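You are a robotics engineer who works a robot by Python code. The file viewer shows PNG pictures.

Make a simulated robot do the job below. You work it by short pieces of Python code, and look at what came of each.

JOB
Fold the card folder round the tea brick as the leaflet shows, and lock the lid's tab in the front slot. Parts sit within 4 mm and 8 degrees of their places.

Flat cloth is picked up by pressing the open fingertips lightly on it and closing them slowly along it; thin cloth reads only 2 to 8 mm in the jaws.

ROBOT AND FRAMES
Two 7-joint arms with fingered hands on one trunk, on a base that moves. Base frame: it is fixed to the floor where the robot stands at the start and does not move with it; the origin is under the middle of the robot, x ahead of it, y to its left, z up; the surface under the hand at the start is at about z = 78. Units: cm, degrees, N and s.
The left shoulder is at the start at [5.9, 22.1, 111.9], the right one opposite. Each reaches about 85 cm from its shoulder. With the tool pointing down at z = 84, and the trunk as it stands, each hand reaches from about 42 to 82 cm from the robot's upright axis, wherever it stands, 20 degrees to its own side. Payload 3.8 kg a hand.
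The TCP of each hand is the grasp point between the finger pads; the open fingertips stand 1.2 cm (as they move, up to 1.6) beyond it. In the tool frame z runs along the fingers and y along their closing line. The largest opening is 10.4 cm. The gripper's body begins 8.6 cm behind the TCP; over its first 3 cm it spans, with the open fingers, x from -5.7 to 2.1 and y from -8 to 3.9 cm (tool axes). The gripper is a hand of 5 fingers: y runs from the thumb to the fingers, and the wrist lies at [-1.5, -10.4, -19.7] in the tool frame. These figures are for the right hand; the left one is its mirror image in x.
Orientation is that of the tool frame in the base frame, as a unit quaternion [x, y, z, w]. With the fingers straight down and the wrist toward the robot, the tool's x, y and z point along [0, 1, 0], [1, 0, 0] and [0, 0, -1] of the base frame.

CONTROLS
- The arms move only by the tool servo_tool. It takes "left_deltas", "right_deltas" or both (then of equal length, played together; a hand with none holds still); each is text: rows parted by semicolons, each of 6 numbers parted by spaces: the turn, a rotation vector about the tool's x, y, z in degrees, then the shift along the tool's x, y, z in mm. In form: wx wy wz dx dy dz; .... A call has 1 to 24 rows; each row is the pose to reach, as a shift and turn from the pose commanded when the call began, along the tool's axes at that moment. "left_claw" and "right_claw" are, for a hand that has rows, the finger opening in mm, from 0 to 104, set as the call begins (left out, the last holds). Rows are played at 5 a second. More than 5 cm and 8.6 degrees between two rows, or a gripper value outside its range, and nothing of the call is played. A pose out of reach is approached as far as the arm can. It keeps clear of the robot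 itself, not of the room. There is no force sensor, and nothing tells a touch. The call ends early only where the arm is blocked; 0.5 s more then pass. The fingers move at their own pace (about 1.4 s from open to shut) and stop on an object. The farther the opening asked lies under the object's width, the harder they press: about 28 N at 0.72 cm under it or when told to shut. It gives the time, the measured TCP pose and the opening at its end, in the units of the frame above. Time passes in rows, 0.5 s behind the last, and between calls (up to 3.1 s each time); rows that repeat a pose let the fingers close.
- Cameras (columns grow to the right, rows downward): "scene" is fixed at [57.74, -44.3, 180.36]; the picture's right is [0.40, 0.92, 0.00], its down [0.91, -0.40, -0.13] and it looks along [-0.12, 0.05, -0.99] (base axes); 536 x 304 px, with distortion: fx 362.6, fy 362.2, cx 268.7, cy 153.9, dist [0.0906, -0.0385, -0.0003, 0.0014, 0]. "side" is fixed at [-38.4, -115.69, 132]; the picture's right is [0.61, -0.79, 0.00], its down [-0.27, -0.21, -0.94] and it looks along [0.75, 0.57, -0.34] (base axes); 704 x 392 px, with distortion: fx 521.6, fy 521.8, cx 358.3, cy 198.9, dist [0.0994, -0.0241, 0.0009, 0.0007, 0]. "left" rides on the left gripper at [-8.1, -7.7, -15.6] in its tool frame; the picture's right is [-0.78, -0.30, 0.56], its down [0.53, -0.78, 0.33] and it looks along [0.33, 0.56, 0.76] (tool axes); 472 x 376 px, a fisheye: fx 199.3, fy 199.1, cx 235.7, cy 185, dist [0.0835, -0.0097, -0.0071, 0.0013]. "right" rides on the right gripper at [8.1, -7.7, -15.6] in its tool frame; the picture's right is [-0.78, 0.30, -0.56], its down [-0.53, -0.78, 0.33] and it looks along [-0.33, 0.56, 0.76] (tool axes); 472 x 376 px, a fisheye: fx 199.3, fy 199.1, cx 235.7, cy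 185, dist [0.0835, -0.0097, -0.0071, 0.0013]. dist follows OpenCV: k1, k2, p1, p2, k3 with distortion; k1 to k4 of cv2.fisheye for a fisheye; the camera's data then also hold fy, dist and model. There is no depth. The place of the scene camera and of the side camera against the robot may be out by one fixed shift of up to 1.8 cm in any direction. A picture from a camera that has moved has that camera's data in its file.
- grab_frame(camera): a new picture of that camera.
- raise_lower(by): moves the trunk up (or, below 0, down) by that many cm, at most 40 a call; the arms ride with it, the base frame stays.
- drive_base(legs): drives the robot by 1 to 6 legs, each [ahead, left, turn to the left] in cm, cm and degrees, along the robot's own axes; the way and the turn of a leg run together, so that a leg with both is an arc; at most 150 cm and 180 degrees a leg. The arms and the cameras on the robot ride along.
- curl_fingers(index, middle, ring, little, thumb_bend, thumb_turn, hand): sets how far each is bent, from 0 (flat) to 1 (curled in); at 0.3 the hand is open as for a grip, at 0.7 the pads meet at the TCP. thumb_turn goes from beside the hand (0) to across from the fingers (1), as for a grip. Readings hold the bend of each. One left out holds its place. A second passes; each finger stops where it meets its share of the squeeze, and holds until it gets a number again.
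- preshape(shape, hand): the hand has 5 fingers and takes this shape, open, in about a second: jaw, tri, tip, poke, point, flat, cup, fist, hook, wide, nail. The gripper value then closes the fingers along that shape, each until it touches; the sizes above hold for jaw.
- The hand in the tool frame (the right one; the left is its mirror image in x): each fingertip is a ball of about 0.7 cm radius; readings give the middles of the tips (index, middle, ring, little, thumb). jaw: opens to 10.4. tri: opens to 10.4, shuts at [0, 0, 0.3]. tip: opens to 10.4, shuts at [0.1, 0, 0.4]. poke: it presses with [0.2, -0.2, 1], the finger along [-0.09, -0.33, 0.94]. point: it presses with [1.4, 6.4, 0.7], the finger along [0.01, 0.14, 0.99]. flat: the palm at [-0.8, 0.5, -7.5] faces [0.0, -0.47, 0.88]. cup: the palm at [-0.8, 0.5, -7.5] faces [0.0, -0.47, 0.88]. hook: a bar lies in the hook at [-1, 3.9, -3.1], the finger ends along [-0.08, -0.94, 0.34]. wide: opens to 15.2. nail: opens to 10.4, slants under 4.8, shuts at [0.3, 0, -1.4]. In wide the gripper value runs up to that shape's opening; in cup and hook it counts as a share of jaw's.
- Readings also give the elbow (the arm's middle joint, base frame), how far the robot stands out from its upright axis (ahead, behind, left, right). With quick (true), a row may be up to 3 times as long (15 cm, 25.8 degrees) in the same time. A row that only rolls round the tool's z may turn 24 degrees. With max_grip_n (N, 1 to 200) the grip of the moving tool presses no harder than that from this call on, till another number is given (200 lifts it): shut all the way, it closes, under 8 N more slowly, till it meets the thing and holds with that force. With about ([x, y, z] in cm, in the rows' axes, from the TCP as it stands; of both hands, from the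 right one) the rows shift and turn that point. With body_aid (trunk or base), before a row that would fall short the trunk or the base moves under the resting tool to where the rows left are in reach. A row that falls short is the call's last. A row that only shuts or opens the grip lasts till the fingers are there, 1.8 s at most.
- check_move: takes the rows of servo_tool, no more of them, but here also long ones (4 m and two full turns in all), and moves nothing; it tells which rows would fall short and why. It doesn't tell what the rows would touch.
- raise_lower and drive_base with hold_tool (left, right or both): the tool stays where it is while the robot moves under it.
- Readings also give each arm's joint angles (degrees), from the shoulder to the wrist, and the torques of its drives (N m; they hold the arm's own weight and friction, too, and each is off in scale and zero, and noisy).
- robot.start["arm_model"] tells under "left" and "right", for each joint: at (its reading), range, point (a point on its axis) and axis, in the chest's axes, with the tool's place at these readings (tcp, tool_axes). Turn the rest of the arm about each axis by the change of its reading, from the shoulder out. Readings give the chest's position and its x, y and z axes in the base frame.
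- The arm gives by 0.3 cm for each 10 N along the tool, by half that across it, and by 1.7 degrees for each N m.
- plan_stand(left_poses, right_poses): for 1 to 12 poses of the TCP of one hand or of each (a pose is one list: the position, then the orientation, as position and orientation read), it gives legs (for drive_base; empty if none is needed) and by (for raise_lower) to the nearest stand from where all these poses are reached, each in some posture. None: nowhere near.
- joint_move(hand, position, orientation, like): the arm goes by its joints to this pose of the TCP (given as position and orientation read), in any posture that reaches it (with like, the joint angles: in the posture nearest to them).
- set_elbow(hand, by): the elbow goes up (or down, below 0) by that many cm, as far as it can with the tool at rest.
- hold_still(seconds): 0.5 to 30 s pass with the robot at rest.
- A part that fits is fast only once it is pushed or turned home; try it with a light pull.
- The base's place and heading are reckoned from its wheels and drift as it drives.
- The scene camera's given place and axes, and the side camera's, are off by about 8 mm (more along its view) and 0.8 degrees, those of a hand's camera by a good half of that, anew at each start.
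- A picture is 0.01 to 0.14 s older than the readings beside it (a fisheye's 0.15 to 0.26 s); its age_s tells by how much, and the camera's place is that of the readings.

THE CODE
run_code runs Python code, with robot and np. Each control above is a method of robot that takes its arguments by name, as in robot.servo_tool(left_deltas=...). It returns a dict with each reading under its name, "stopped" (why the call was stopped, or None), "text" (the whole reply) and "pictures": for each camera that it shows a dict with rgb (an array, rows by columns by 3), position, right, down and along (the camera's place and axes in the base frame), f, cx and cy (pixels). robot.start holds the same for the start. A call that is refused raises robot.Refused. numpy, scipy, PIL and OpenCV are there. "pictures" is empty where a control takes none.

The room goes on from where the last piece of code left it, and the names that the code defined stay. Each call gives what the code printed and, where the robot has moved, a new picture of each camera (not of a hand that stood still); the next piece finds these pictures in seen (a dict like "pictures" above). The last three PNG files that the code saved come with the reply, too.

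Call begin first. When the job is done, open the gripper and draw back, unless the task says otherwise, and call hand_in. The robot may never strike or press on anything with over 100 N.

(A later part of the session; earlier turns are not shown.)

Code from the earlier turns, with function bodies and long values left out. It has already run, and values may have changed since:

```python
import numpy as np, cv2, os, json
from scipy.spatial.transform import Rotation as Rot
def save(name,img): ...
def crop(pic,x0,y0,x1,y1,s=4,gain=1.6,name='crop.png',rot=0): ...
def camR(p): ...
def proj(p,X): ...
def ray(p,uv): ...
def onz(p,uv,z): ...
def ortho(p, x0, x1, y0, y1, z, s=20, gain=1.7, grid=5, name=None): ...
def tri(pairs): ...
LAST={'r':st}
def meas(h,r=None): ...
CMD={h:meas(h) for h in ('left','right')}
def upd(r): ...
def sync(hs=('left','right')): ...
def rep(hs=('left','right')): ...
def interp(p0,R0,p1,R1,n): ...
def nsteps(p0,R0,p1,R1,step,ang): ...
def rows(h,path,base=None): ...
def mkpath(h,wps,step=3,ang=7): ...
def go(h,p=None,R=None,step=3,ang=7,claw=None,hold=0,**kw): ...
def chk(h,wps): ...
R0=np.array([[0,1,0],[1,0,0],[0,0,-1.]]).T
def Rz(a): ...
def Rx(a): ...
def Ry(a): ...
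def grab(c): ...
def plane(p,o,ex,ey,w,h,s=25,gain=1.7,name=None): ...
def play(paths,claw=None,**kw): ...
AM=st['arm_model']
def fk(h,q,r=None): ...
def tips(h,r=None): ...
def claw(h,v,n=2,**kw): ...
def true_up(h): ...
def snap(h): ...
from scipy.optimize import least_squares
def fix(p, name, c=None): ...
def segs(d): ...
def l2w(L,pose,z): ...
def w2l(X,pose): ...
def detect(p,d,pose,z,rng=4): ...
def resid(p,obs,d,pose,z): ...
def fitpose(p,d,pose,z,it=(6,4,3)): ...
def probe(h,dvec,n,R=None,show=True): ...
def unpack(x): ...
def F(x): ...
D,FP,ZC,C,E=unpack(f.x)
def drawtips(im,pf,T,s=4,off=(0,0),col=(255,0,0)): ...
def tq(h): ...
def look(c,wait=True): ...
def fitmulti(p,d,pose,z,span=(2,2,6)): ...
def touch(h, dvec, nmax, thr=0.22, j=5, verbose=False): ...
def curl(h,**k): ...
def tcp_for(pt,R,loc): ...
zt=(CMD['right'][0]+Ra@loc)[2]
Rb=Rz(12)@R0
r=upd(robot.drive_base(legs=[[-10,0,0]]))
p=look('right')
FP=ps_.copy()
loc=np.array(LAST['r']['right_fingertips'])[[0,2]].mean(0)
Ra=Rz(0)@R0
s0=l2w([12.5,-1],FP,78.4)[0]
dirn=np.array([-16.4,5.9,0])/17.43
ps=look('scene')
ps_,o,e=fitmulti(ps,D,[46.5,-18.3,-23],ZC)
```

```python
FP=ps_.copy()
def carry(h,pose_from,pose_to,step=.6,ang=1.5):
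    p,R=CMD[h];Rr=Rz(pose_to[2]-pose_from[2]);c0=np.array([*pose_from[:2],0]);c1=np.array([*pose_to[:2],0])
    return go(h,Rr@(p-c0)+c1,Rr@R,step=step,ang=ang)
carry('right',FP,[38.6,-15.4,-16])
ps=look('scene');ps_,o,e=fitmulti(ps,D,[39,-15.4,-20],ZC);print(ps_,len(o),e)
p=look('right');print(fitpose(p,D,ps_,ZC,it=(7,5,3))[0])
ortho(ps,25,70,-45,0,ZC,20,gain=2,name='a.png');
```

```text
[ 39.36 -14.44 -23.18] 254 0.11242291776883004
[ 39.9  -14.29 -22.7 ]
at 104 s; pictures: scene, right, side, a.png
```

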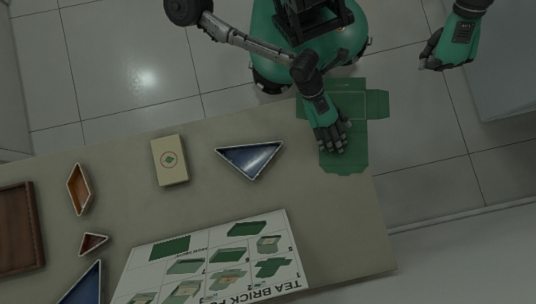

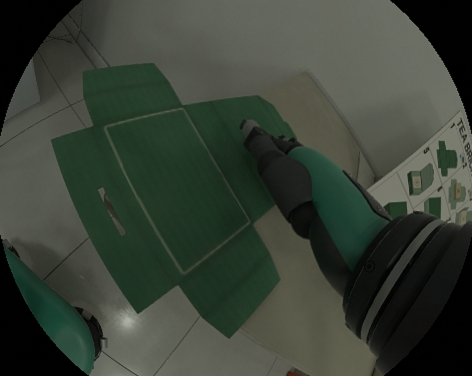

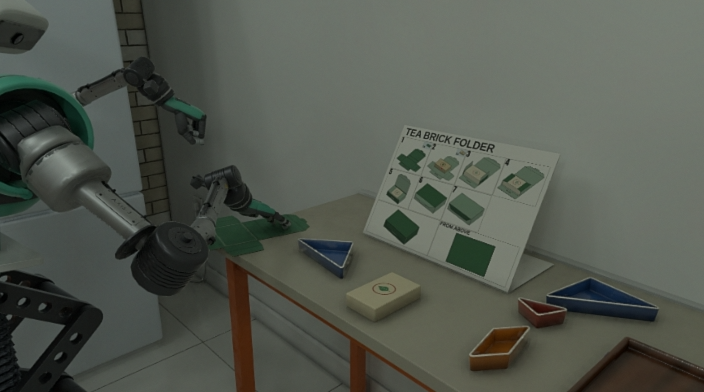

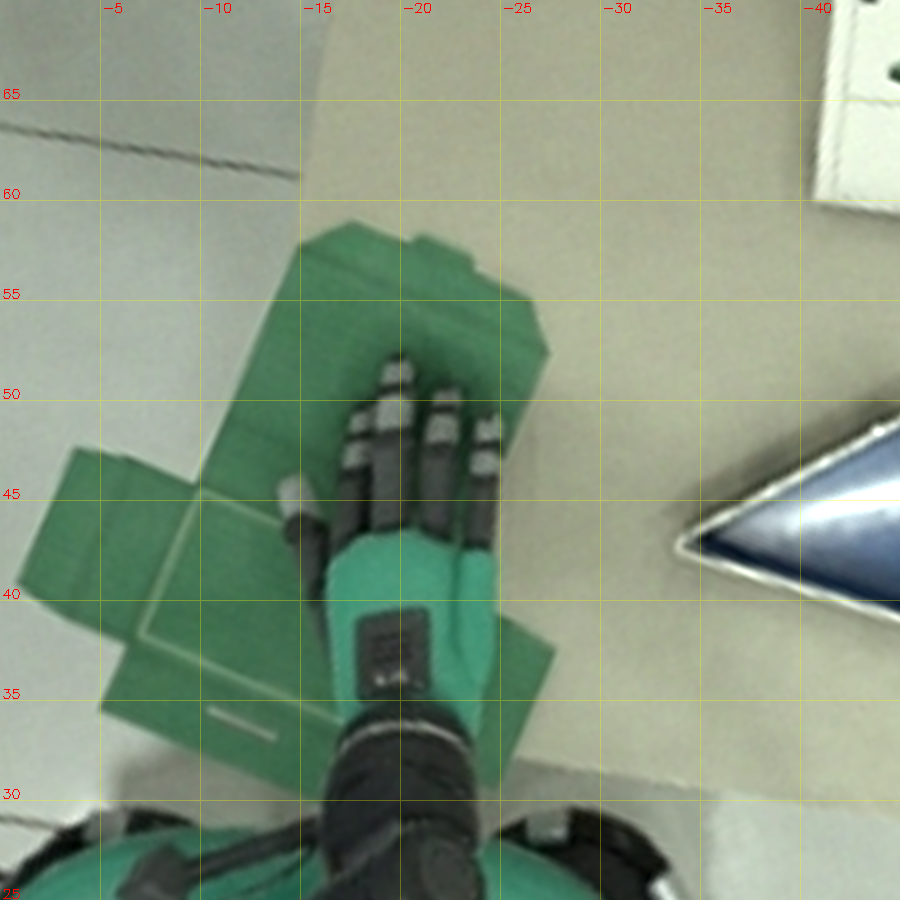

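```python
FP=ps_.copy()
carry('right',FP,[38.2,-15.1,FP[2]+4])
go('right',CMD['right'][0]+[0,0,1.5],step=.4)
go('right',CMD['right'][0]+[0,-4,9])
upd(robot.preshape(shape='fist',hand='right'))
go('right',[48,-26,90],Rz(0)@R0)
ps=look('scene');ps_,o,e=fitmulti(ps,D,[38.3,-15,-22],ZC);print(ps_,len(o),e)
p=look('right');print(fitpose(p,D,ps_,ZC,it=(7,5,3))[0])
p=look('left');print(fitpose(p,D,ps_,ZC,it=(7,5,3))[0])
ortho(ps,25,70,-45,0,ZC,20,gain=2,name='a.png');
```

```text
[ 38.72 -14.17 -22.86] 214 0.10464512411051735
[ 38.8  -14.21 -22.78]
[ 38.63 -14.14 -22.66]
at 111 s; pictures: scene, right, side, a.png
```

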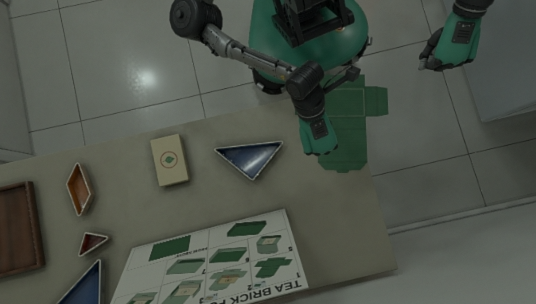

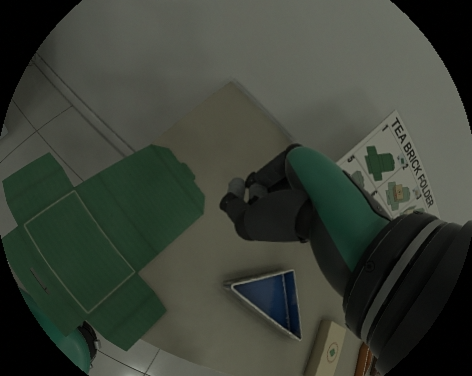

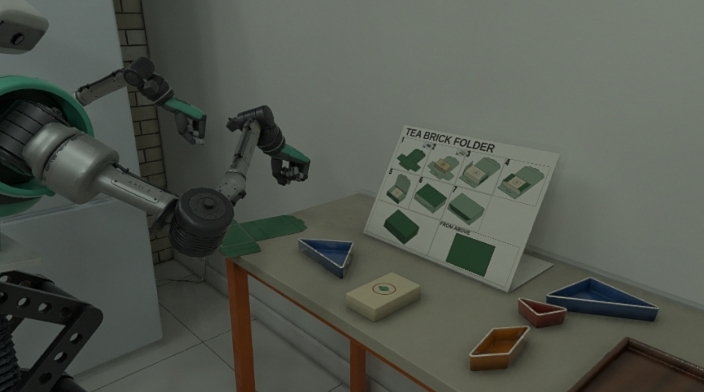

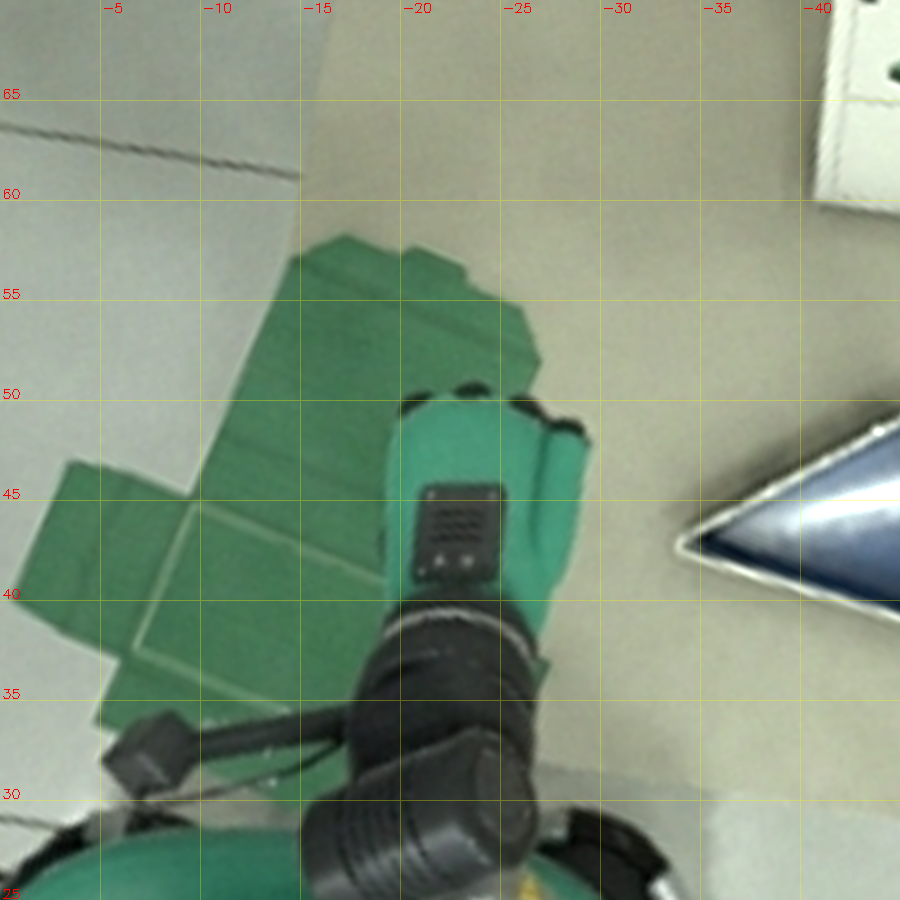

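```python
FP=np.array([38.72,-14.17,-22.8])
def pitch(yaw,pt,roll=0):
    # yaw about z; pt>0 lifts the fingers toward level (tool z points ahead); roll about the hand's heading
    return Rz(yaw)@Rx(roll)@Ry(-pt)@R0
Rv=pitch(15,25)
print(chk('right',[([60,-29,85],Rv)]))
go('right',[60,-29,85],Rv);rep(['right'])
p=look('right')
def lview(p,u0,u1,v0,v1,z,s=40,gain=2,name=None,pose=None):
    pose=FP if pose is None else pose
    o=l2w([u1,v1],pose,z)[0];ex=l2w([u1,v1-1],pose,z)[0]-o;ey=l2w([u1-1,v1],pose,z)[0]-o
    return plane(p,o,ex,ey,v1-v0,u1-u0,s,gain,name)
a=lview(p,15,22,-8,8,ZC,70);b=lview(fix(seen['right'],'right'),15,22,-8,8,ZC,70)
save('a.png',np.vstack([a,b]))
```

```text
every row is in reach
right fingertips at the last pose, as now bent (base frame): [[57.0, -29.4, 90.1], [57.3, -31.0, 90.0], [57.2, -32.6, 90.4], [57.3, -33.8, 90.7], [60.3, -27.2, 87.6]]
right p [ 60.16 -29.21  85.06] err [ 0.16 -0.21  0.06] rot err [ 0.03 -0.12 -0.43] open 0.02 J [ 46.  43. -29.  81.  52. -37.  -1.] elb [ 11. -41.  95.]
at 113 s; pictures: scene, right, side, a.png
```

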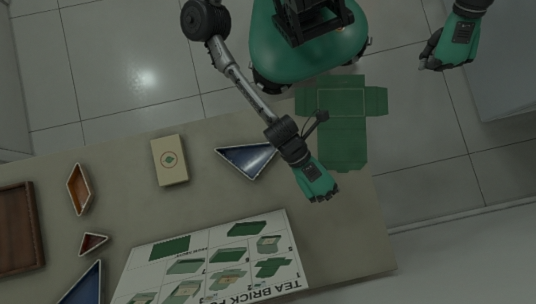

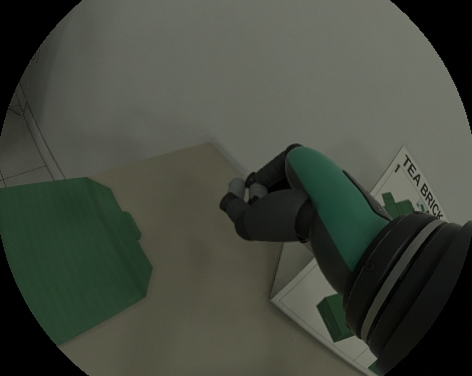

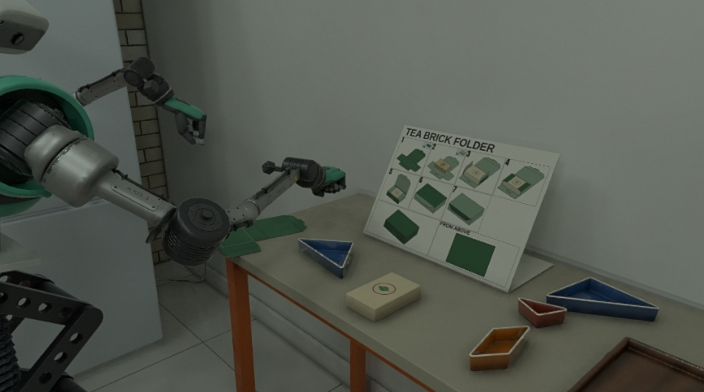

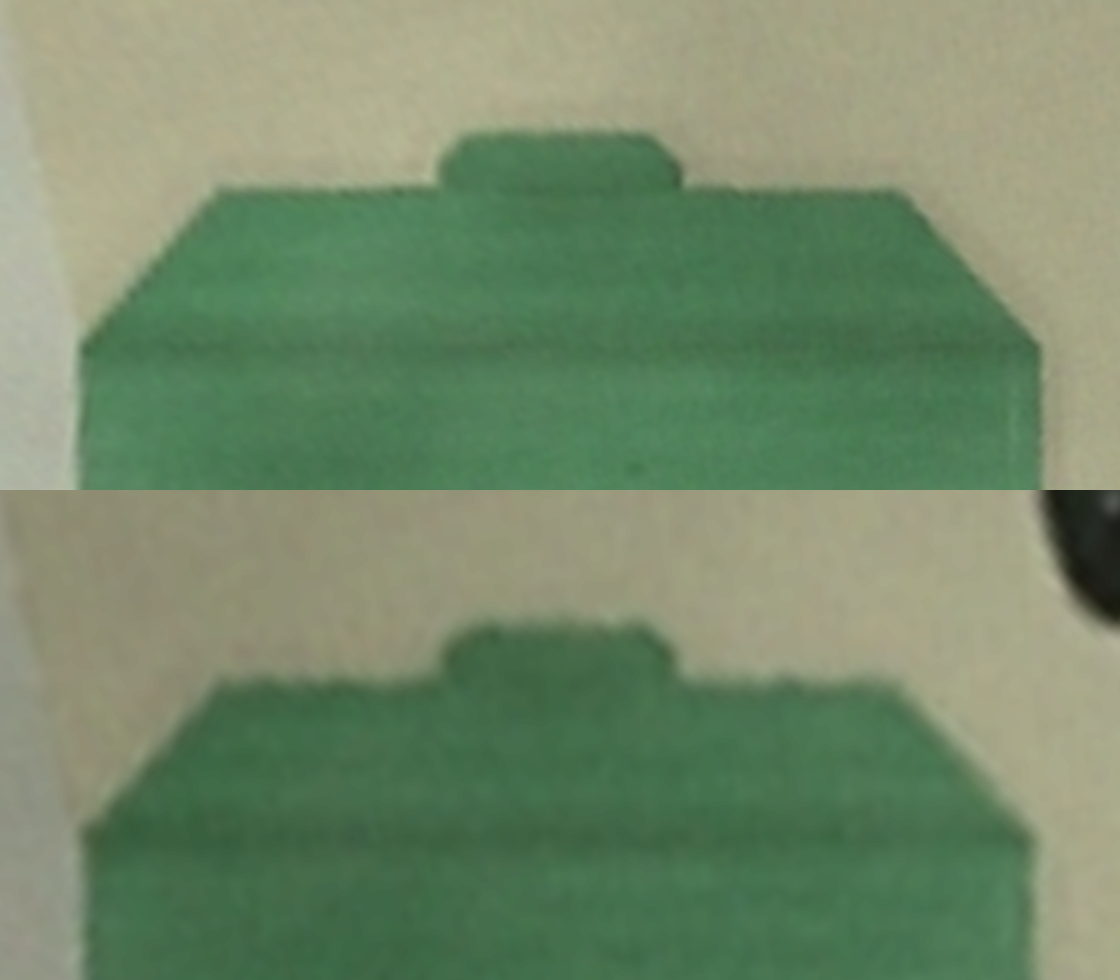

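```python
go('right',[46,-36,96],Rz(30)@R0)
go('left',[45,8,100],Rz(-30)@R0)
r=upd(robot.drive_base(legs=[[5,-15,0]]));sync();print(r['robot x, y, heading'],r['stopped']);rep()
upd(robot.preshape(shape='tri',hand='right'));print(LAST['r']['right_fingertips'])
Rg=Rz(81.5)@R0
print(chk('right',[([36,-64,92],Rg),([36,-64,80.2],Rg)]))
```

```text
[-5.22, -15.22, -0.2] None
left p [49.47 -7.17 99.89] err [0. 0. 0.] rot err [0. 0. 0.] open 0.0 J [ 83.  41. -58. 106.  66. -81.  28.] elb [ 24.  24. 107.]
right p [ 50.72 -51.39  96.05] err [0. 0. 0.] rot err [0. 0. 0.] open 0.02 J [ 54.  64. -25.  94.  81. -76. -14.] elb [ 12. -63. 104.]
[[0.86, 5.24, 0.43], [-0.97, 5.48, 0.51], [-2.52, -0.74, -5.68], [-3.64, -0.89, -6.36], [0.15, -5.55, 0.33]]
every row is in reach
right fingertips at the last pose, as now bent (base frame): [[35.8, -58.6, 79.9], [37.6, -58.7, 79.9], [38.3, -65.1, 86.1], [39.4, -65.4, 86.7], [35.0, -69.6, 80.1]]
at 119 s; pictures: scene, right, left, side
```

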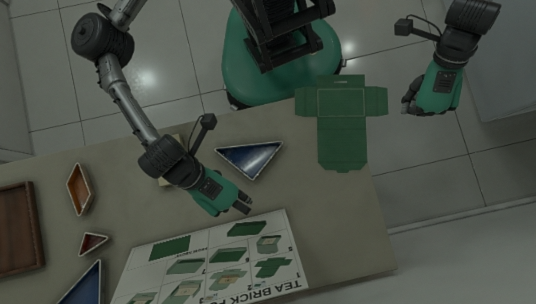

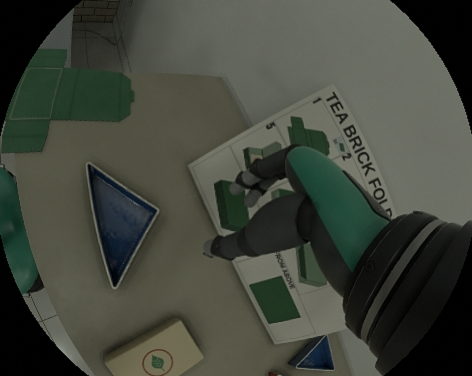

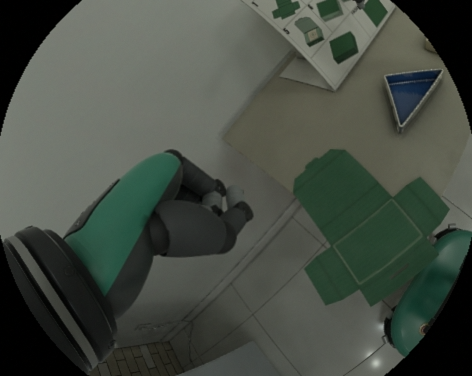

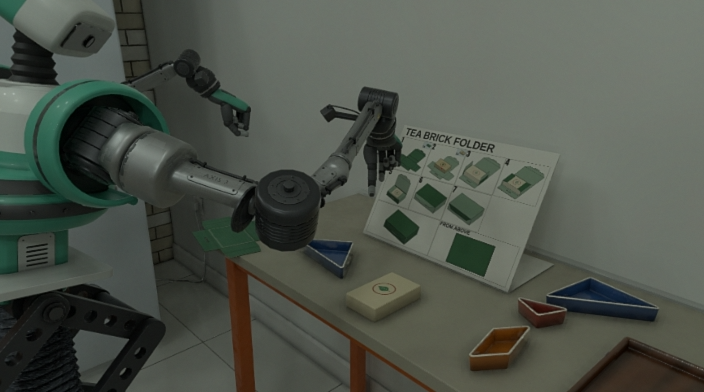

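```python
go('right',[36,-68,92],Rg);true_up('right');rep(['right'])
p1=look('right')
a=ortho(p1,26,46,-74,-54,81.25,35,gain=1.8,grid=2)
go('right',[36,-72,88],Rg);p2=look('right')
b=ortho(p2,26,46,-74,-54,81.25,35,gain=1.8,grid=2)
save('a.png',np.hstack([a,b]))
```

```text
right p [ 36.01 -68.04  92.04] err [ 0.01 -0.04  0.04] rot err [-0.11  0.12  0.01] open 10.39 J [  36.   78.  -12.   69.  112. -103.  -92.] elb [  6. -66. 107.]
at 125 s; pictures: scene, right, side, a.png
```

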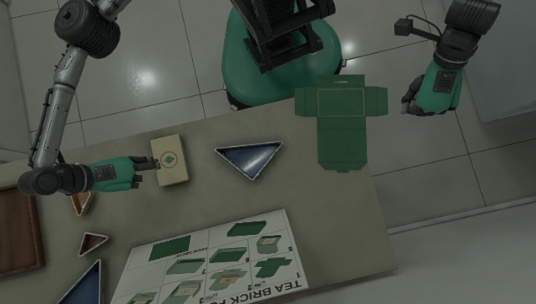

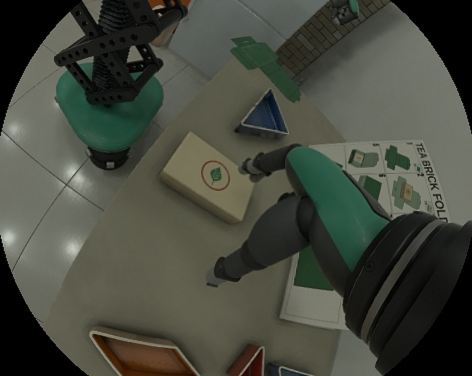

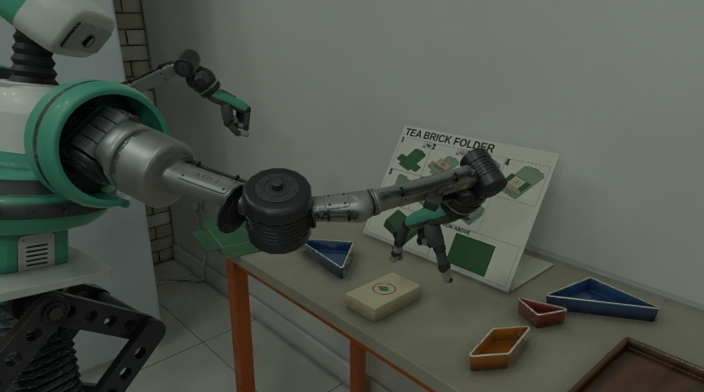

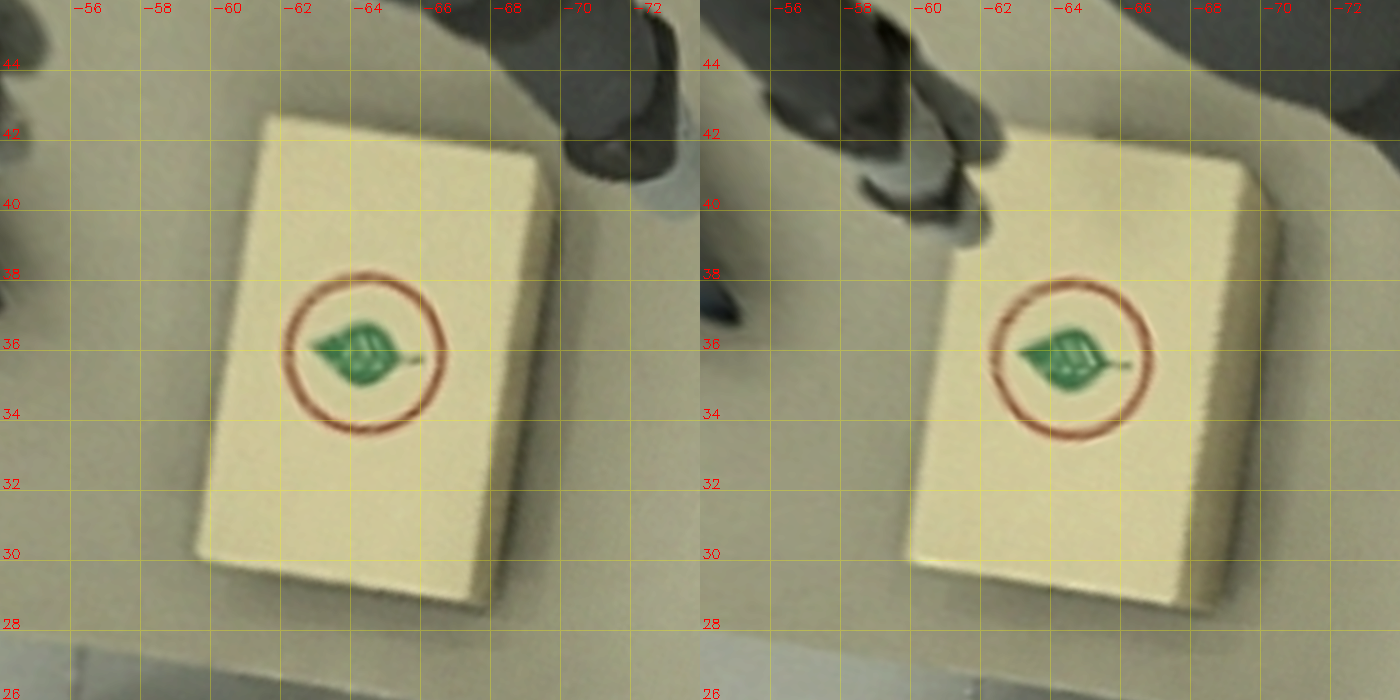

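```python
Rg=Rz(81.2)@R0
go('right',[35.9,-64.3,86],Rg);true_up('right')
go('right',[35.9,-64.3,80.1],Rg,step=1);rep(['right']);print(tq('right'),tips('right'))
claw('right',68,8,max_grip_n=20);rep(['right']);print(tq('right'),tips('right'))
t0=tq('right')
go('right',[35.9,-64.3,83],Rg,step=.6,hold=1);rep(['right']);print(tq('right'),tips('right'))
```

```text
right p [ 35.73 -64.29  80.08] err [-0.17  0.01 -0.02] rot err [ 0.01  0.11 -0.03] open 10.38 J [ 18.  77. -14.  75. 116. -85. -97.] elb [  5. -65. 105.]
[ 6.79 18.23  8.15  0.67  0.76 -0.31 -0.18] [[ 35.77 -58.28  79.73]
 [ 37.37 -58.59  79.63]
 [ 38.13 -65.36  85.65]
 [ 39.17 -65.72  86.37]
 [ 34.8  -70.12  79.91]]
right p [ 35.75 -64.31  80.09] err [-0.15 -0.01 -0.01] rot err [-0.1   0.24 -0.03] open 8.31 J [ 18.  77. -14.  75. 116. -85. -97.] elb [  5. -65. 105.]
[ 6.39 19.14  8.64  1.27  1.   -0.21 -0.15] [[ 35.64 -59.73  79.56]
 [ 37.32 -59.99  79.66]
 [ 38.07 -65.43  86.49]
 [ 39.23 -65.52  86.89]
 [ 35.09 -68.74  79.69]]
right p [ 35.72 -64.18  83.12] err [-0.18  0.12  0.12] rot err [ 0.01  0.11 -0.15] open 8.34 J [ 17.  80. -11.  78. 118. -86. -95.] elb [  4. -66. 107.]
[ 7.55 19.61  9.53  0.62  1.1  -0.36 -0.14] [[ 35.53 -59.57  82.6 ]
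 [ 37.33 -59.92  82.7 ]
 [ 38.1  -65.01  89.55]
 [ 39.37 -65.18  90.06]
 [ 35.05 -68.61  82.71]]
at 132 s; pictures: scene, right, side
```

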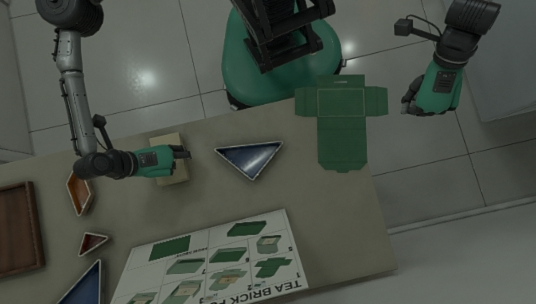

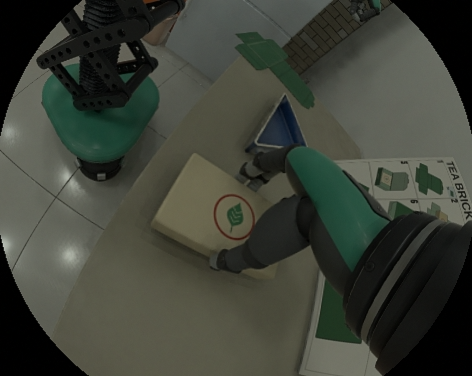

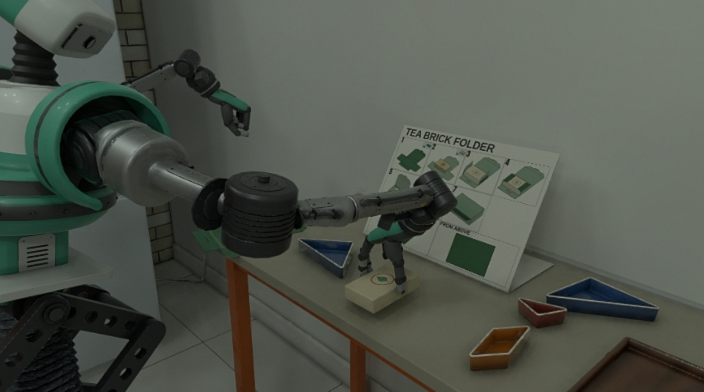

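```python
go('right',[36,-62,92],Rg,step=1.5)
Rm=Rz(20)@R0
print(chk('right',[([44,-46,92],Rm)]))
go('right',[44,-46,92],Rm,step=1.5,ang=5);rep(['right'])
r=upd(robot.drive_base(legs=[[-5,19,-20]]));sync();print(r['robot x, y, heading'],r['stopped']);rep()
print(tips('right'))
```

```text
every row is in reach
right fingertips at the last pose, as now bent (base frame): [[47.9, -43.6, 91.4], [48.4, -45.3, 91.5], [44.4, -48.5, 98.4], [44.8, -49.6, 99.0], [39.7, -47.5, 91.5]]
right p [ 44.07 -46.    91.89] err [ 0.07  0.   -0.11] rot err [-0.    0.    0.36] open 8.34 J [ -6. 132.  -4. 119. 115. -17.   7.] elb [  8. -59. 130.]
[-6.64, 4.88, -20.1] None
left p [47.48 -6.27 99.87] err [0. 0. 0.] rot err [0. 0. 0.] open 0.0 J [ 83.  41. -57. 106.  65. -81.  28.] elb [ 34.  32. 107.]
right p [ 29.02 -41.14  92.03] err [0. 0. 0.] rot err [0. 0. 0.] open 8.31 J [ -6. 132.  -4. 118. 115. -17.   7.] elb [ -9. -41. 130.]
[[ 33.33 -40.22  91.54]
 [ 33.48 -42.05  91.6 ]
 [ 28.59 -43.6   98.46]
 [ 28.63 -44.88  98.99]
 [ 24.54 -41.2   91.63]]
at 139 s; pictures: scene, right, left, side
```

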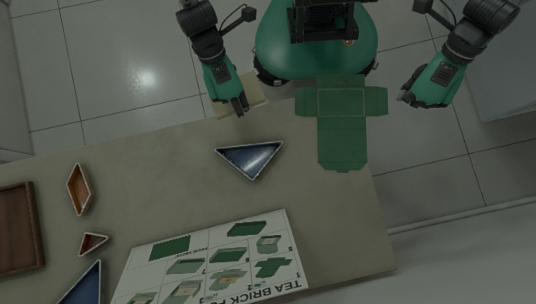

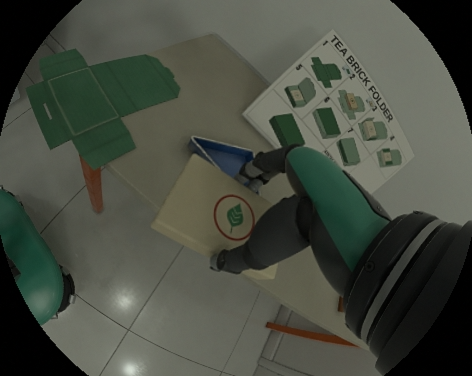

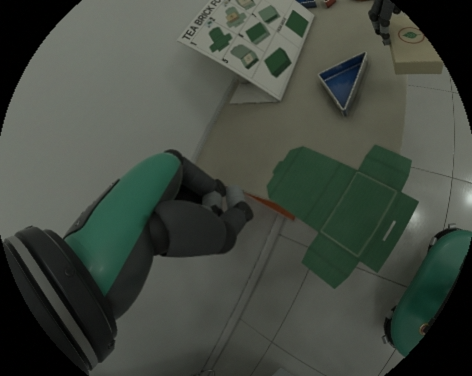

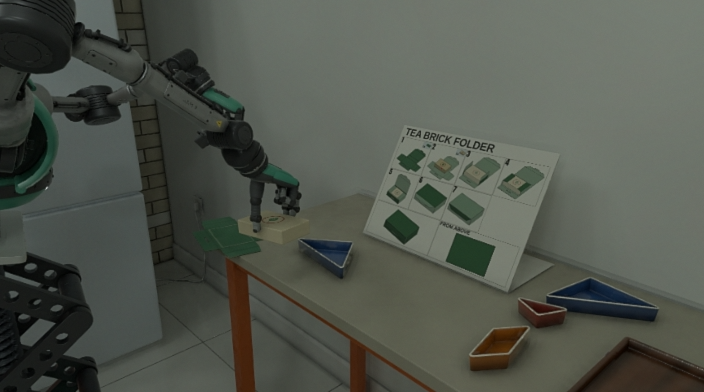

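```python
r=upd(robot.set_elbow(hand='right',by=-20));print(r['stopped']);sync();rep(['right'])
Rf=Rz(FP[2])@R0
views=[]
def view(c,wait=True):
    p=look(c,wait);views.append((c,p,{h:meas(h) for h in('left','right')}));return p
for c in ('scene','right','left'):
    p=view(c);print(c,*fitpose(p,D,FP,ZC,it=(7,5,3))[::2])
print(chk('right',[([33,-26,88],Rf),([38.7,-14.2,80.3],Rf)]))
go('right',[35,-27,88],Rf,step=1.5,ang=4);rep(['right'])
for c in ('right','left','scene','side'):
    p=view(c,c=='right');print(c,*fitpose(p,D,FP,ZC,it=(7,5,3))[::2])
```

```text
None
right p [ 28.91 -41.12  91.62] err [0. 0. 0.] rot err [0. 0. 0.] open 8.31 J [-30.  96.  37. 119.  84. -50.  16.] elb [-14. -47. 114.]
scene [ 38.72 -14.19 -22.82] 0.10260968781488712
right [ 38.84 -14.34 -23.05] 0.19281915515918235
left [ 38.6  -14.06 -22.85] 0.15165624173662384
right hand would fall short: row 2 (row 2: joint 1, 2 at its end (1 is at the shoulder); short by 4.7 cm and 0.0 degrees; another posture of the arm reaches the last pose; with body_aid the robot looks for a place from which the rows are in reach)
right fingertips at the last pose, as now bent (base frame): [[43.3, -15.1, 80.1], [42.6, -16.7, 80.2], [37.5, -16.2, 87.1], [37.0, -17.3, 87.7], [34.8, -12.3, 80.1]]
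right p [ 35.17 -26.86  88.49] err [0.17 0.14 0.49] rot err [-0.16 -0.38  0.05] open 8.41 J [-48. 133.  47. 124.  56. -56.  91.] elb [  2. -44. 122.]
right [ 38.74 -14.19 -22.86] 0.1010051261351585
left [ 38.59 -14.04 -22.88] 0.12234625512285302
scene [ 38.72 -14.17 -22.93] 0.11665233452372356
side [ 38.6  -14.39 -22.67] 0.15016190684096062
at 146 s; pictures: scene, right, side
```

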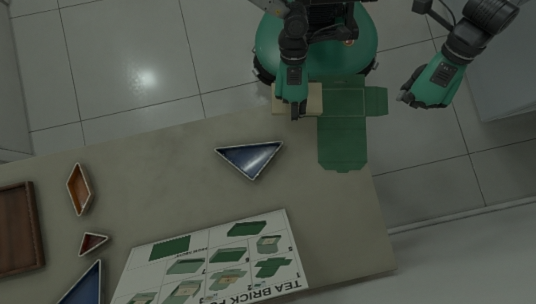

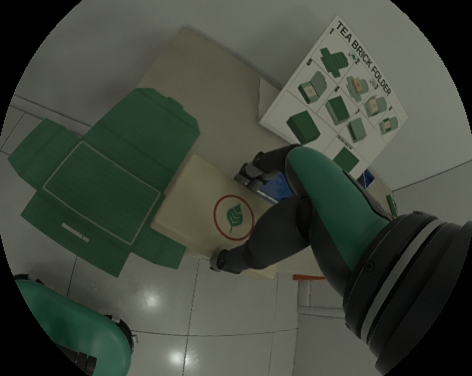

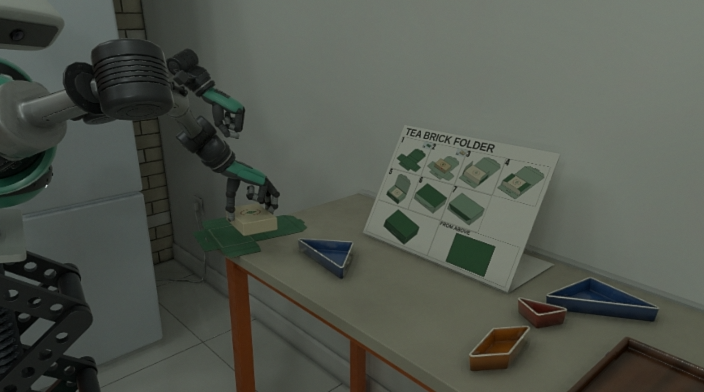

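```python
go('right',[35,-28,92],Rf,step=1.5)
r=upd(robot.set_elbow(hand='right',by=-32));print(r['stopped'],[l for l in r['text'].split('\n') if 'elbow' in l]);sync();rep(['right'])
print(chk('right',[([38.7,-14.2,86],Rf),([38.7,-14.2,80.3],Rf)]))
```

```text
None ['left_elbow: [34.06, 31.7, 107.07]', 'right_elbow: [-0.74, -46.14, 115.75]']
right p [ 34.95 -27.91  92.58] err [0. 0. 0.] rot err [0. 0. 0.] open 8.28 J [-67. 122.  75. 124.  58. -71.  76.] elb [ -1. -46. 116.]
right hand would fall short: row 1, 2 (row 1: joint 1, 2 at its end (1 is at the shoulder); short by 2.8 cm and 0.0 degrees; another posture of the arm reaches the last pose; with body_aid the robot looks for a place from which the rows are in reach)
right fingertips at the last pose, as now bent (base frame): [[43.3, -15.2, 79.5], [42.6, -16.8, 79.5], [37.5, -16.3, 86.6], [37.0, -17.4, 87.1], [34.8, -12.4, 79.6]]
at 148 s; pictures: scene, right, side
```

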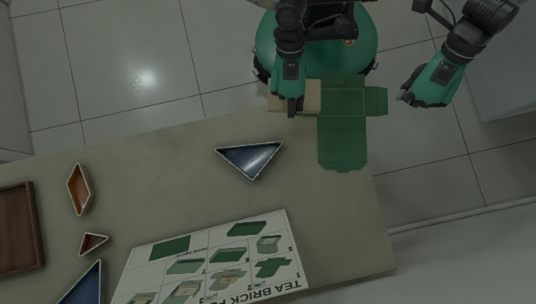

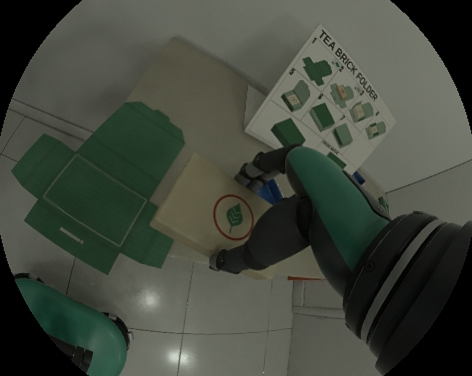

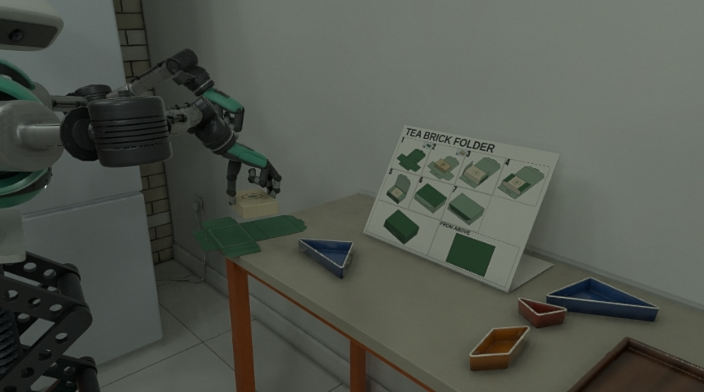

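```python
def ik(h,p,R,q0,w=0.02,qref=None):
    rg=np.array(AM[h]['range']);qref=np.array(q0,float) if qref is None else np.array(qref,float)
    def f(q):
        pp,RR,_=fk(h,q);return np.concatenate([pp-p,np.degrees(Rot.from_matrix(RR@R.T).as_rotvec())*.3,(q-qref)*w*.1])
    s=least_squares(f,np.clip(q0,rg[:,0]+1.1,rg[:,1]-1.1),bounds=(rg[:,0]+1,rg[:,1]-1));return s.x,np.linalg.norm(s.fun[:6])
def jpath(h,q1):
    q0=np.array(LAST['r'][h+'_joint angles'])
    for t in np.linspace(0,1,7):
        pp,RR,pts=fk(h,q0+(q1-q0)*t);print(pp,'z',RR[:,2],'elb',pts[3],'wr',pts[5])
pt=np.array([36,-32,96.])
q,e=ik('right',pt,Rf,[40,60,-25,120,50,-85,40]);print(q,e);jpath('right',q)
q2,e=ik('right',np.array([38.7,-14.2,80.3]),Rf,q);print(q2,e,fk('right',q2)[2][3])
```

```text
[ 56.18  45.57 -33.62 118.56  41.94 -97.41  45.28] 0.0006925878155892853
[ 34.97 -27.89  92.57] z [ 0.01 -0.   -1.  ] elb [ -0.75 -45.86 115.86] wr [ 24.63 -25.19 112.23]
[ 30.91 -42.47  96.12] z [-0.01 -0.18 -0.98] elb [ -8.28 -46.79 117.74] wr [ 21.86 -33.88 114.7 ]
[ 24.84 -51.25  97.18] z [-0.05 -0.2  -0.98] elb [-14.54 -46.65 115.22] wr [ 17.82 -40.56 115.53]
[ 21.5  -53.52  94.84] z [-0.06 -0.1  -0.99] elb [-17.19 -46.02 109.59] wr [ 15.36 -43.88 114.08]
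[ 23.55 -50.08  91.94] z [-0.04  0.02 -1.  ] elb [-15.04 -45.22 103.35] wr [ 16.65 -43.22 112.09]
[ 29.66 -42.34  91.98] z [-0.02  0.07 -1.  ] elb [ -8.53 -44.18  99.27] wr [ 21.15 -38.31 112.27]
[ 36. -32.  96.] z [ 0.  0. -1.] elb [  0.4  -42.43  99.35] wr [ 25.79 -29.34 115.73]
[ 48.48  23.69 -58.74 110.94  12.98 -92.71  63.11] 0.0008935593036385682 [  5.11 -33.2   91.78]
at 148 s; pictures: none, as the robot has not moved
```

```python
print(chk('right',[([34,-50,94],Rz(-5)@R0)]))
go('right',[34,-50,94],Rz(-5)@R0,step=2,ang=4);rep(['right'])
r=upd(robot.set_elbow(hand='right',by=-30));print(r['stopped']);sync();rep(['right'])
print(chk('right',[([35,-27,90],Rf),([38.7,-14.2,86],Rf),([38.7,-14.2,80.3],Rf)]))
```

```text
every row is in reach
right fingertips at the last pose, as now bent (base frame): [[38.6, -49.6, 93.2], [38.5, -51.3, 93.2], [33.5, -52.4, 100.3], [33.3, -53.6, 100.8], [29.7, -49.5, 93.3]]
right p [ 34.07 -49.95  93.65] err [ 0.07  0.05 -0.35] rot err [ 0.25  0.07 -0.27] open 8.21 J [-49. 106.  55.  96.  94. -47.   6.] elb [ -9. -47. 116.]
None
right p [ 34.35 -50.11  94.1 ] err [0. 0. 0.] rot err [0. 0. 0.] open 8.22 J [-52. 105.  60.  96.  93. -49.   6.] elb [ -9. -47. 115.]
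right hand would fall short: row 2, 3 (row 2: joint 1, 2 at its end (1 is at the shoulder); short by 2.6 cm and 0.0 degrees; another posture of the arm reaches the last pose; with body_aid the robot looks for a place from which the rows are in reach)
right fingertips at the last pose, as now bent (base frame): [[42.7, -15.1, 79.3], [42.1, -16.6, 79.4], [37.0, -16.2, 86.4], [36.5, -17.3, 86.9], [34.2, -12.4, 79.4]]
at 153 s; pictures: scene, right, left, side
```

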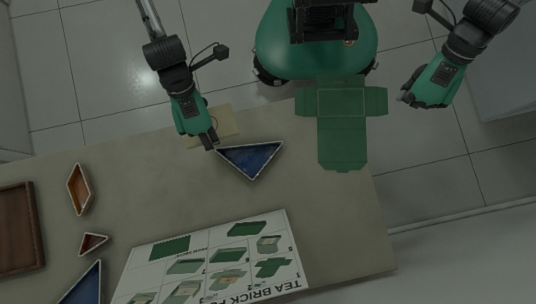

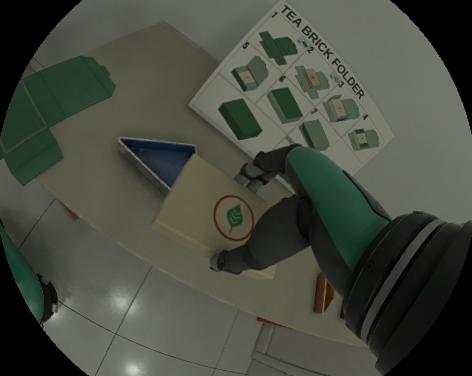

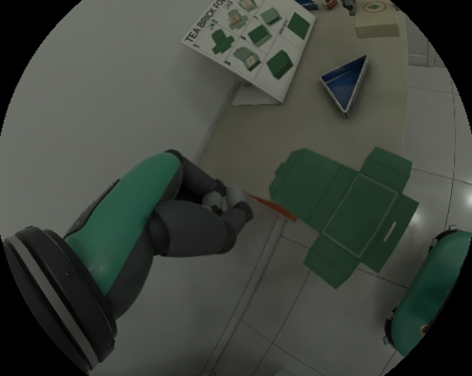

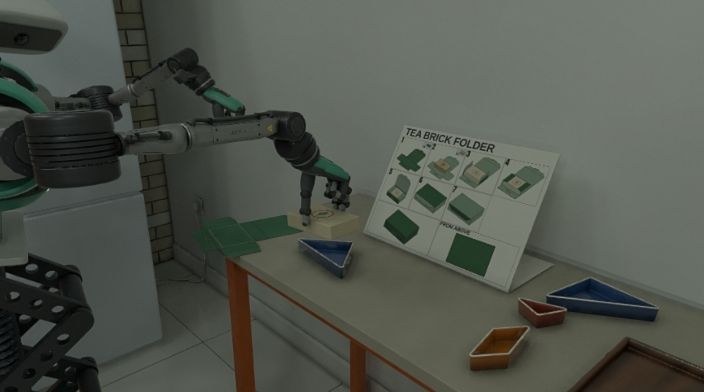

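```python
for pt,Rt in (([30,-52,97.],Rz(-5)@R0),([32,-46,97.],Rz(-5)@R0)):
    q,e=ik('right',np.array(pt),Rt,[20,70,-5,100,70,-80,10]);print(q,e);jpath('right',q)
```

```text
[ 39.73  65.16  -6.45  99.37  72.23 -80.34  -2.3 ] 0.0007140624101336564
[ 34.32 -50.    94.09] z [ 0.01  0.   -1.  ] elb [ -9.04 -47.3  115.46] wr [ 23.68 -50.56 113.77]
[ 29.78 -55.57  96.32] z [-0.01 -0.06 -1.  ] elb [-12.75 -47.05 115.09] wr [ 19.45 -53.87 116.09]
[ 25.91 -58.77  97.01] z [-0.02 -0.07 -1.  ] elb [-15.46 -46.67 113.17] wr [ 15.88 -56.11 116.83]
[ 23.78 -59.69  96.5 ] z [-0.02 -0.05 -1.  ] elb [-16.64 -46.33 110.22] wr [ 13.83 -57.19 116.39]
[ 23.95 -58.62  95.68] z [-0.02 -0.01 -1.  ] elb [-15.98 -46.11 106.95] wr [ 13.86 -57.04 115.59]
[ 26.27 -55.93  95.58] z [-0.01  0.01 -1.  ] elb [-13.5  -46.01 104.16] wr [ 15.93 -55.56 115.42]
[ 30. -52.  97.] z [ 0.  0. -1.] elb [ -9.5  -45.92 102.56] wr [ 19.47 -52.58 116.73]
[ 42.92  60.93 -11.02 107.11  66.58 -83.07   7.25] 0.0007150211564630833
[ 34.32 -50.    94.09] z [ 0.01  0.   -1.  ] elb [ -9.04 -47.3  115.46] wr [ 23.68 -50.56 113.77]
[ 29.38 -55.11  95.82] z [-0.02 -0.05 -1.  ] elb [-13.04 -47.03 114.87] wr [ 19.24 -53.47 115.7 ]
[ 25.53 -57.55  95.95] z [-0.04 -0.05 -1.  ] elb [-15.83 -46.6  112.54] wr [ 15.79 -55.1  115.95]
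[ 23.88 -57.45  95.05] z [-0.04 -0.02 -1.  ] elb [-16.8  -46.19 109.12] wr [ 14.25 -55.35 115.14]
[ 24.84 -55.19  94.25] z [-0.03  0.02 -1.  ] elb [-15.63 -45.9  105.5 ] wr [ 15.02 -54.1  114.32]
[ 27.91 -51.22  94.68] z [-0.02  0.03 -1.  ] elb [-12.4  -45.69 102.61] wr [ 17.76 -51.22 114.61]
[ 32. -46.  97.] z [ 0.  0. -1.] elb [ -7.58 -45.43 101.27] wr [ 21.47 -46.58 116.73]
at 153 s; pictures: none, as the robot has not moved
```

```python
def jmove(h,p,R,like):
    q,e=ik(h,np.array(p,float),R,like)
    r=upd(robot.joint_move(hand=h,position=[float(x) for x in p],orientation=[float(x) for x in Rot.from_matrix(R).as_quat()],like=[float(x) for x in q]));print(r['stopped']);sync([h]);rep([h])
jmove('right',[30,-52,97.],Rz(-5)@R0,[20,70,-5,100,70,-80,10])
r=upd(robot.set_elbow(hand='right',by=-6));sync();rep(['right'])
print(chk('right',[([35,-27,90],Rf),([38.7,-14.2,86],Rf),([38.7,-14.2,80.3],Rf)]))
```

```text
None
right p [ 30.04 -52.05  97.05] err [0. 0. 0.] rot err [0. 0. 0.] open 8.29 J [ 40.  65.  -7.  99.  72. -80.  -2.] elb [-10. -46. 102.]
right p [ 30.01 -52.03  97.08] err [0. 0. 0.] rot err [0. 0. 0.] open 8.2 J [ 40.  47.   7.  99.  57. -95. -10.] elb [ -5. -43.  96.]
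every row is in reach
right fingertips at the last pose, as now bent (base frame): [[43.2, -15.1, 79.7], [42.5, -16.8, 79.8], [37.4, -16.3, 86.8], [36.9, -17.4, 87.3], [34.7, -12.4, 79.8]]
at 157 s; pictures: scene, right, left, side
```

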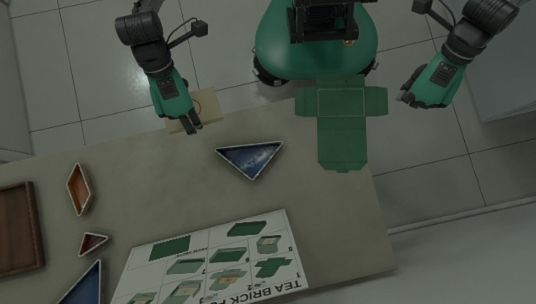

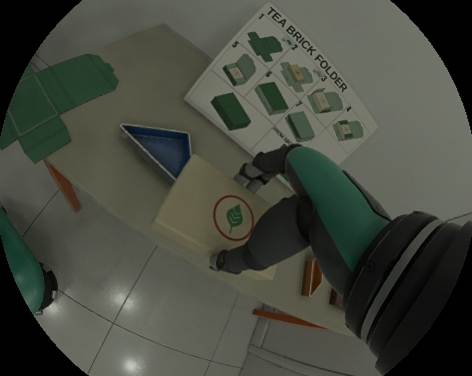

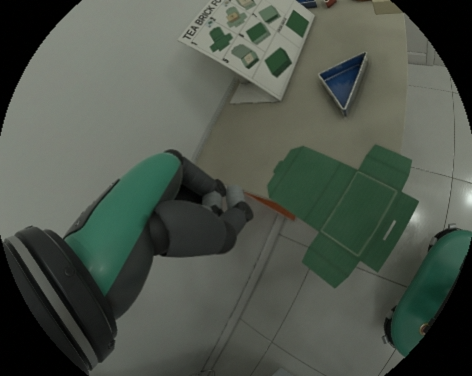

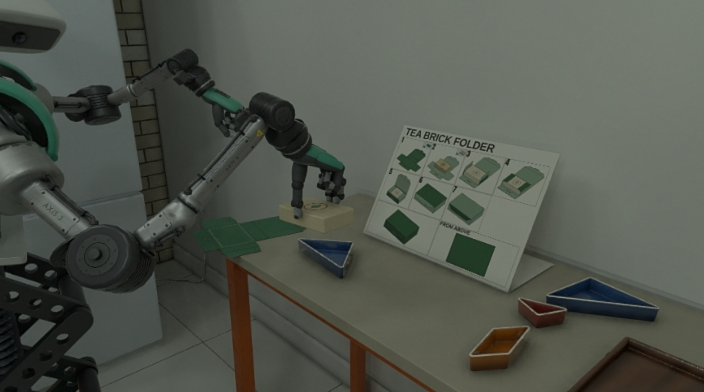

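```python
Rl=Rz(-60)@R0
print(chk('left',[([45,5,90],Rl)]))
go('left',[45,5,90],Rl);true_up('left')
play({'right':mkpath('right',[([35,-27,90],Rf),([38.7,-14.2,86],Rf),([38.7,-14.2,83],Rf)],step=1.5,ang=4)});true_up('right');rep()
BD=np.array([7.7,12.6,2.95])
def box_segs(x,dims=None):
    dims=BD if dims is None else dims
    Rb=Rot.from_euler('zyx',x[3:6],degrees=True).as_matrix();S=[]
    import itertools
    for ax in range(3):
        o=[a for a in range(3) if a!=ax]
        for s1,s2 in itertools.product((1,-1),(1,-1)):
            a=np.zeros(3);a[o[0]]=s1;a[o[1]]=s2;b=a.copy();a[ax]=-1;b[ax]=1
            n1=np.zeros(3);n1[o[0]]=s1;n2=np.zeros(3);n2[o[1]]=s2
            S.append((x[:3]+Rb@(a*dims/2),x[:3]+Rb@(b*dims/2),Rb@n1,Rb@n2))
    return S
def overlay(p,S,box=None,s=4,gain=2,T=None,col=(255,255,0),center=None,half=None):
    if center is not None:
        c=proj(p,center)[0];hw=half/np.linalg.norm(np.array(center)-p['position'])*p['f'];s=700/(2*hw)
        box=(c[0]-hw,c[1]-hw,c[0]+hw,c[1]+hw)
    x0,y0,x1,y1=box;Wd=int(round((x1-x0)*s));Hd=int(round((y1-y0)*s))
    M=np.array([[s,0,-x0*s],[0,s,-y0*s]])
    im=np.clip(cv2.warpAffine(p['rgb'],M,(Wd,Hd),flags=cv2.INTER_CUBIC)*float(gain),0,255).astype(np.uint8)
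    for sg in S:
        if len(sg)==4 and max(sg[2]@(p['position']-sg[0]),sg[3]@(p['position']-sg[0]))<0: continue
        uv=(proj(p,np.linspace(sg[0],sg[1],8))-[x0,y0])*s;cv2.polylines(im,[(uv*16).astype(np.int32)],False,col,1,cv2.LINE_AA,4)
    if T is not None:
        for t in T:
            uv=(proj(p,t)[0]-[x0,y0])*s;rr=.7/np.linalg.norm(t-p['position'])*p['f']*s
            cv2.circle(im,tuple((uv*16).astype(int)),int(rr*16),(255,0,0),1,cv2.LINE_AA,4)
    return im
V={c:look(c,c=='right') for c in ('right','left','scene','side')}
xb=np.array([38.7,-14.2,82.6,FP[2],0,0])
ims=[overlay(V[c],box_segs(xb),center=xb[:3],half=11) for c in V]
save('a.png',np.vstack([np.hstack(ims[:2]),np.hstack(ims[2:])]))
```

```text
every row is in reach
left fingertips at the last pose, as now bent (base frame): [[44.2, 5.2, 95.9], [45.4, 6.1, 95.8], [46.7, 7.2, 96.4], [47.7, 7.8, 96.8], [44.3, 2.5, 92.0]]
left p [44.98  5.   89.97] err [-0.02  0.   -0.03] rot err [-0.36  0.02 -0.2 ] open 0.0 J [ 64.  68. -54. 121.  74. -61.   9.] elb [ 26.  44. 105.]
right p [ 38.71 -14.17  82.95] err [ 0.01  0.03 -0.05] rot err [-0.41  0.    0.05] open 8.14 J [ 39.  14. -46. 114.   3. -99.  49.] elb [  4. -28.  88.]
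at 167 s; pictures: scene, right, left, side, a.png
```

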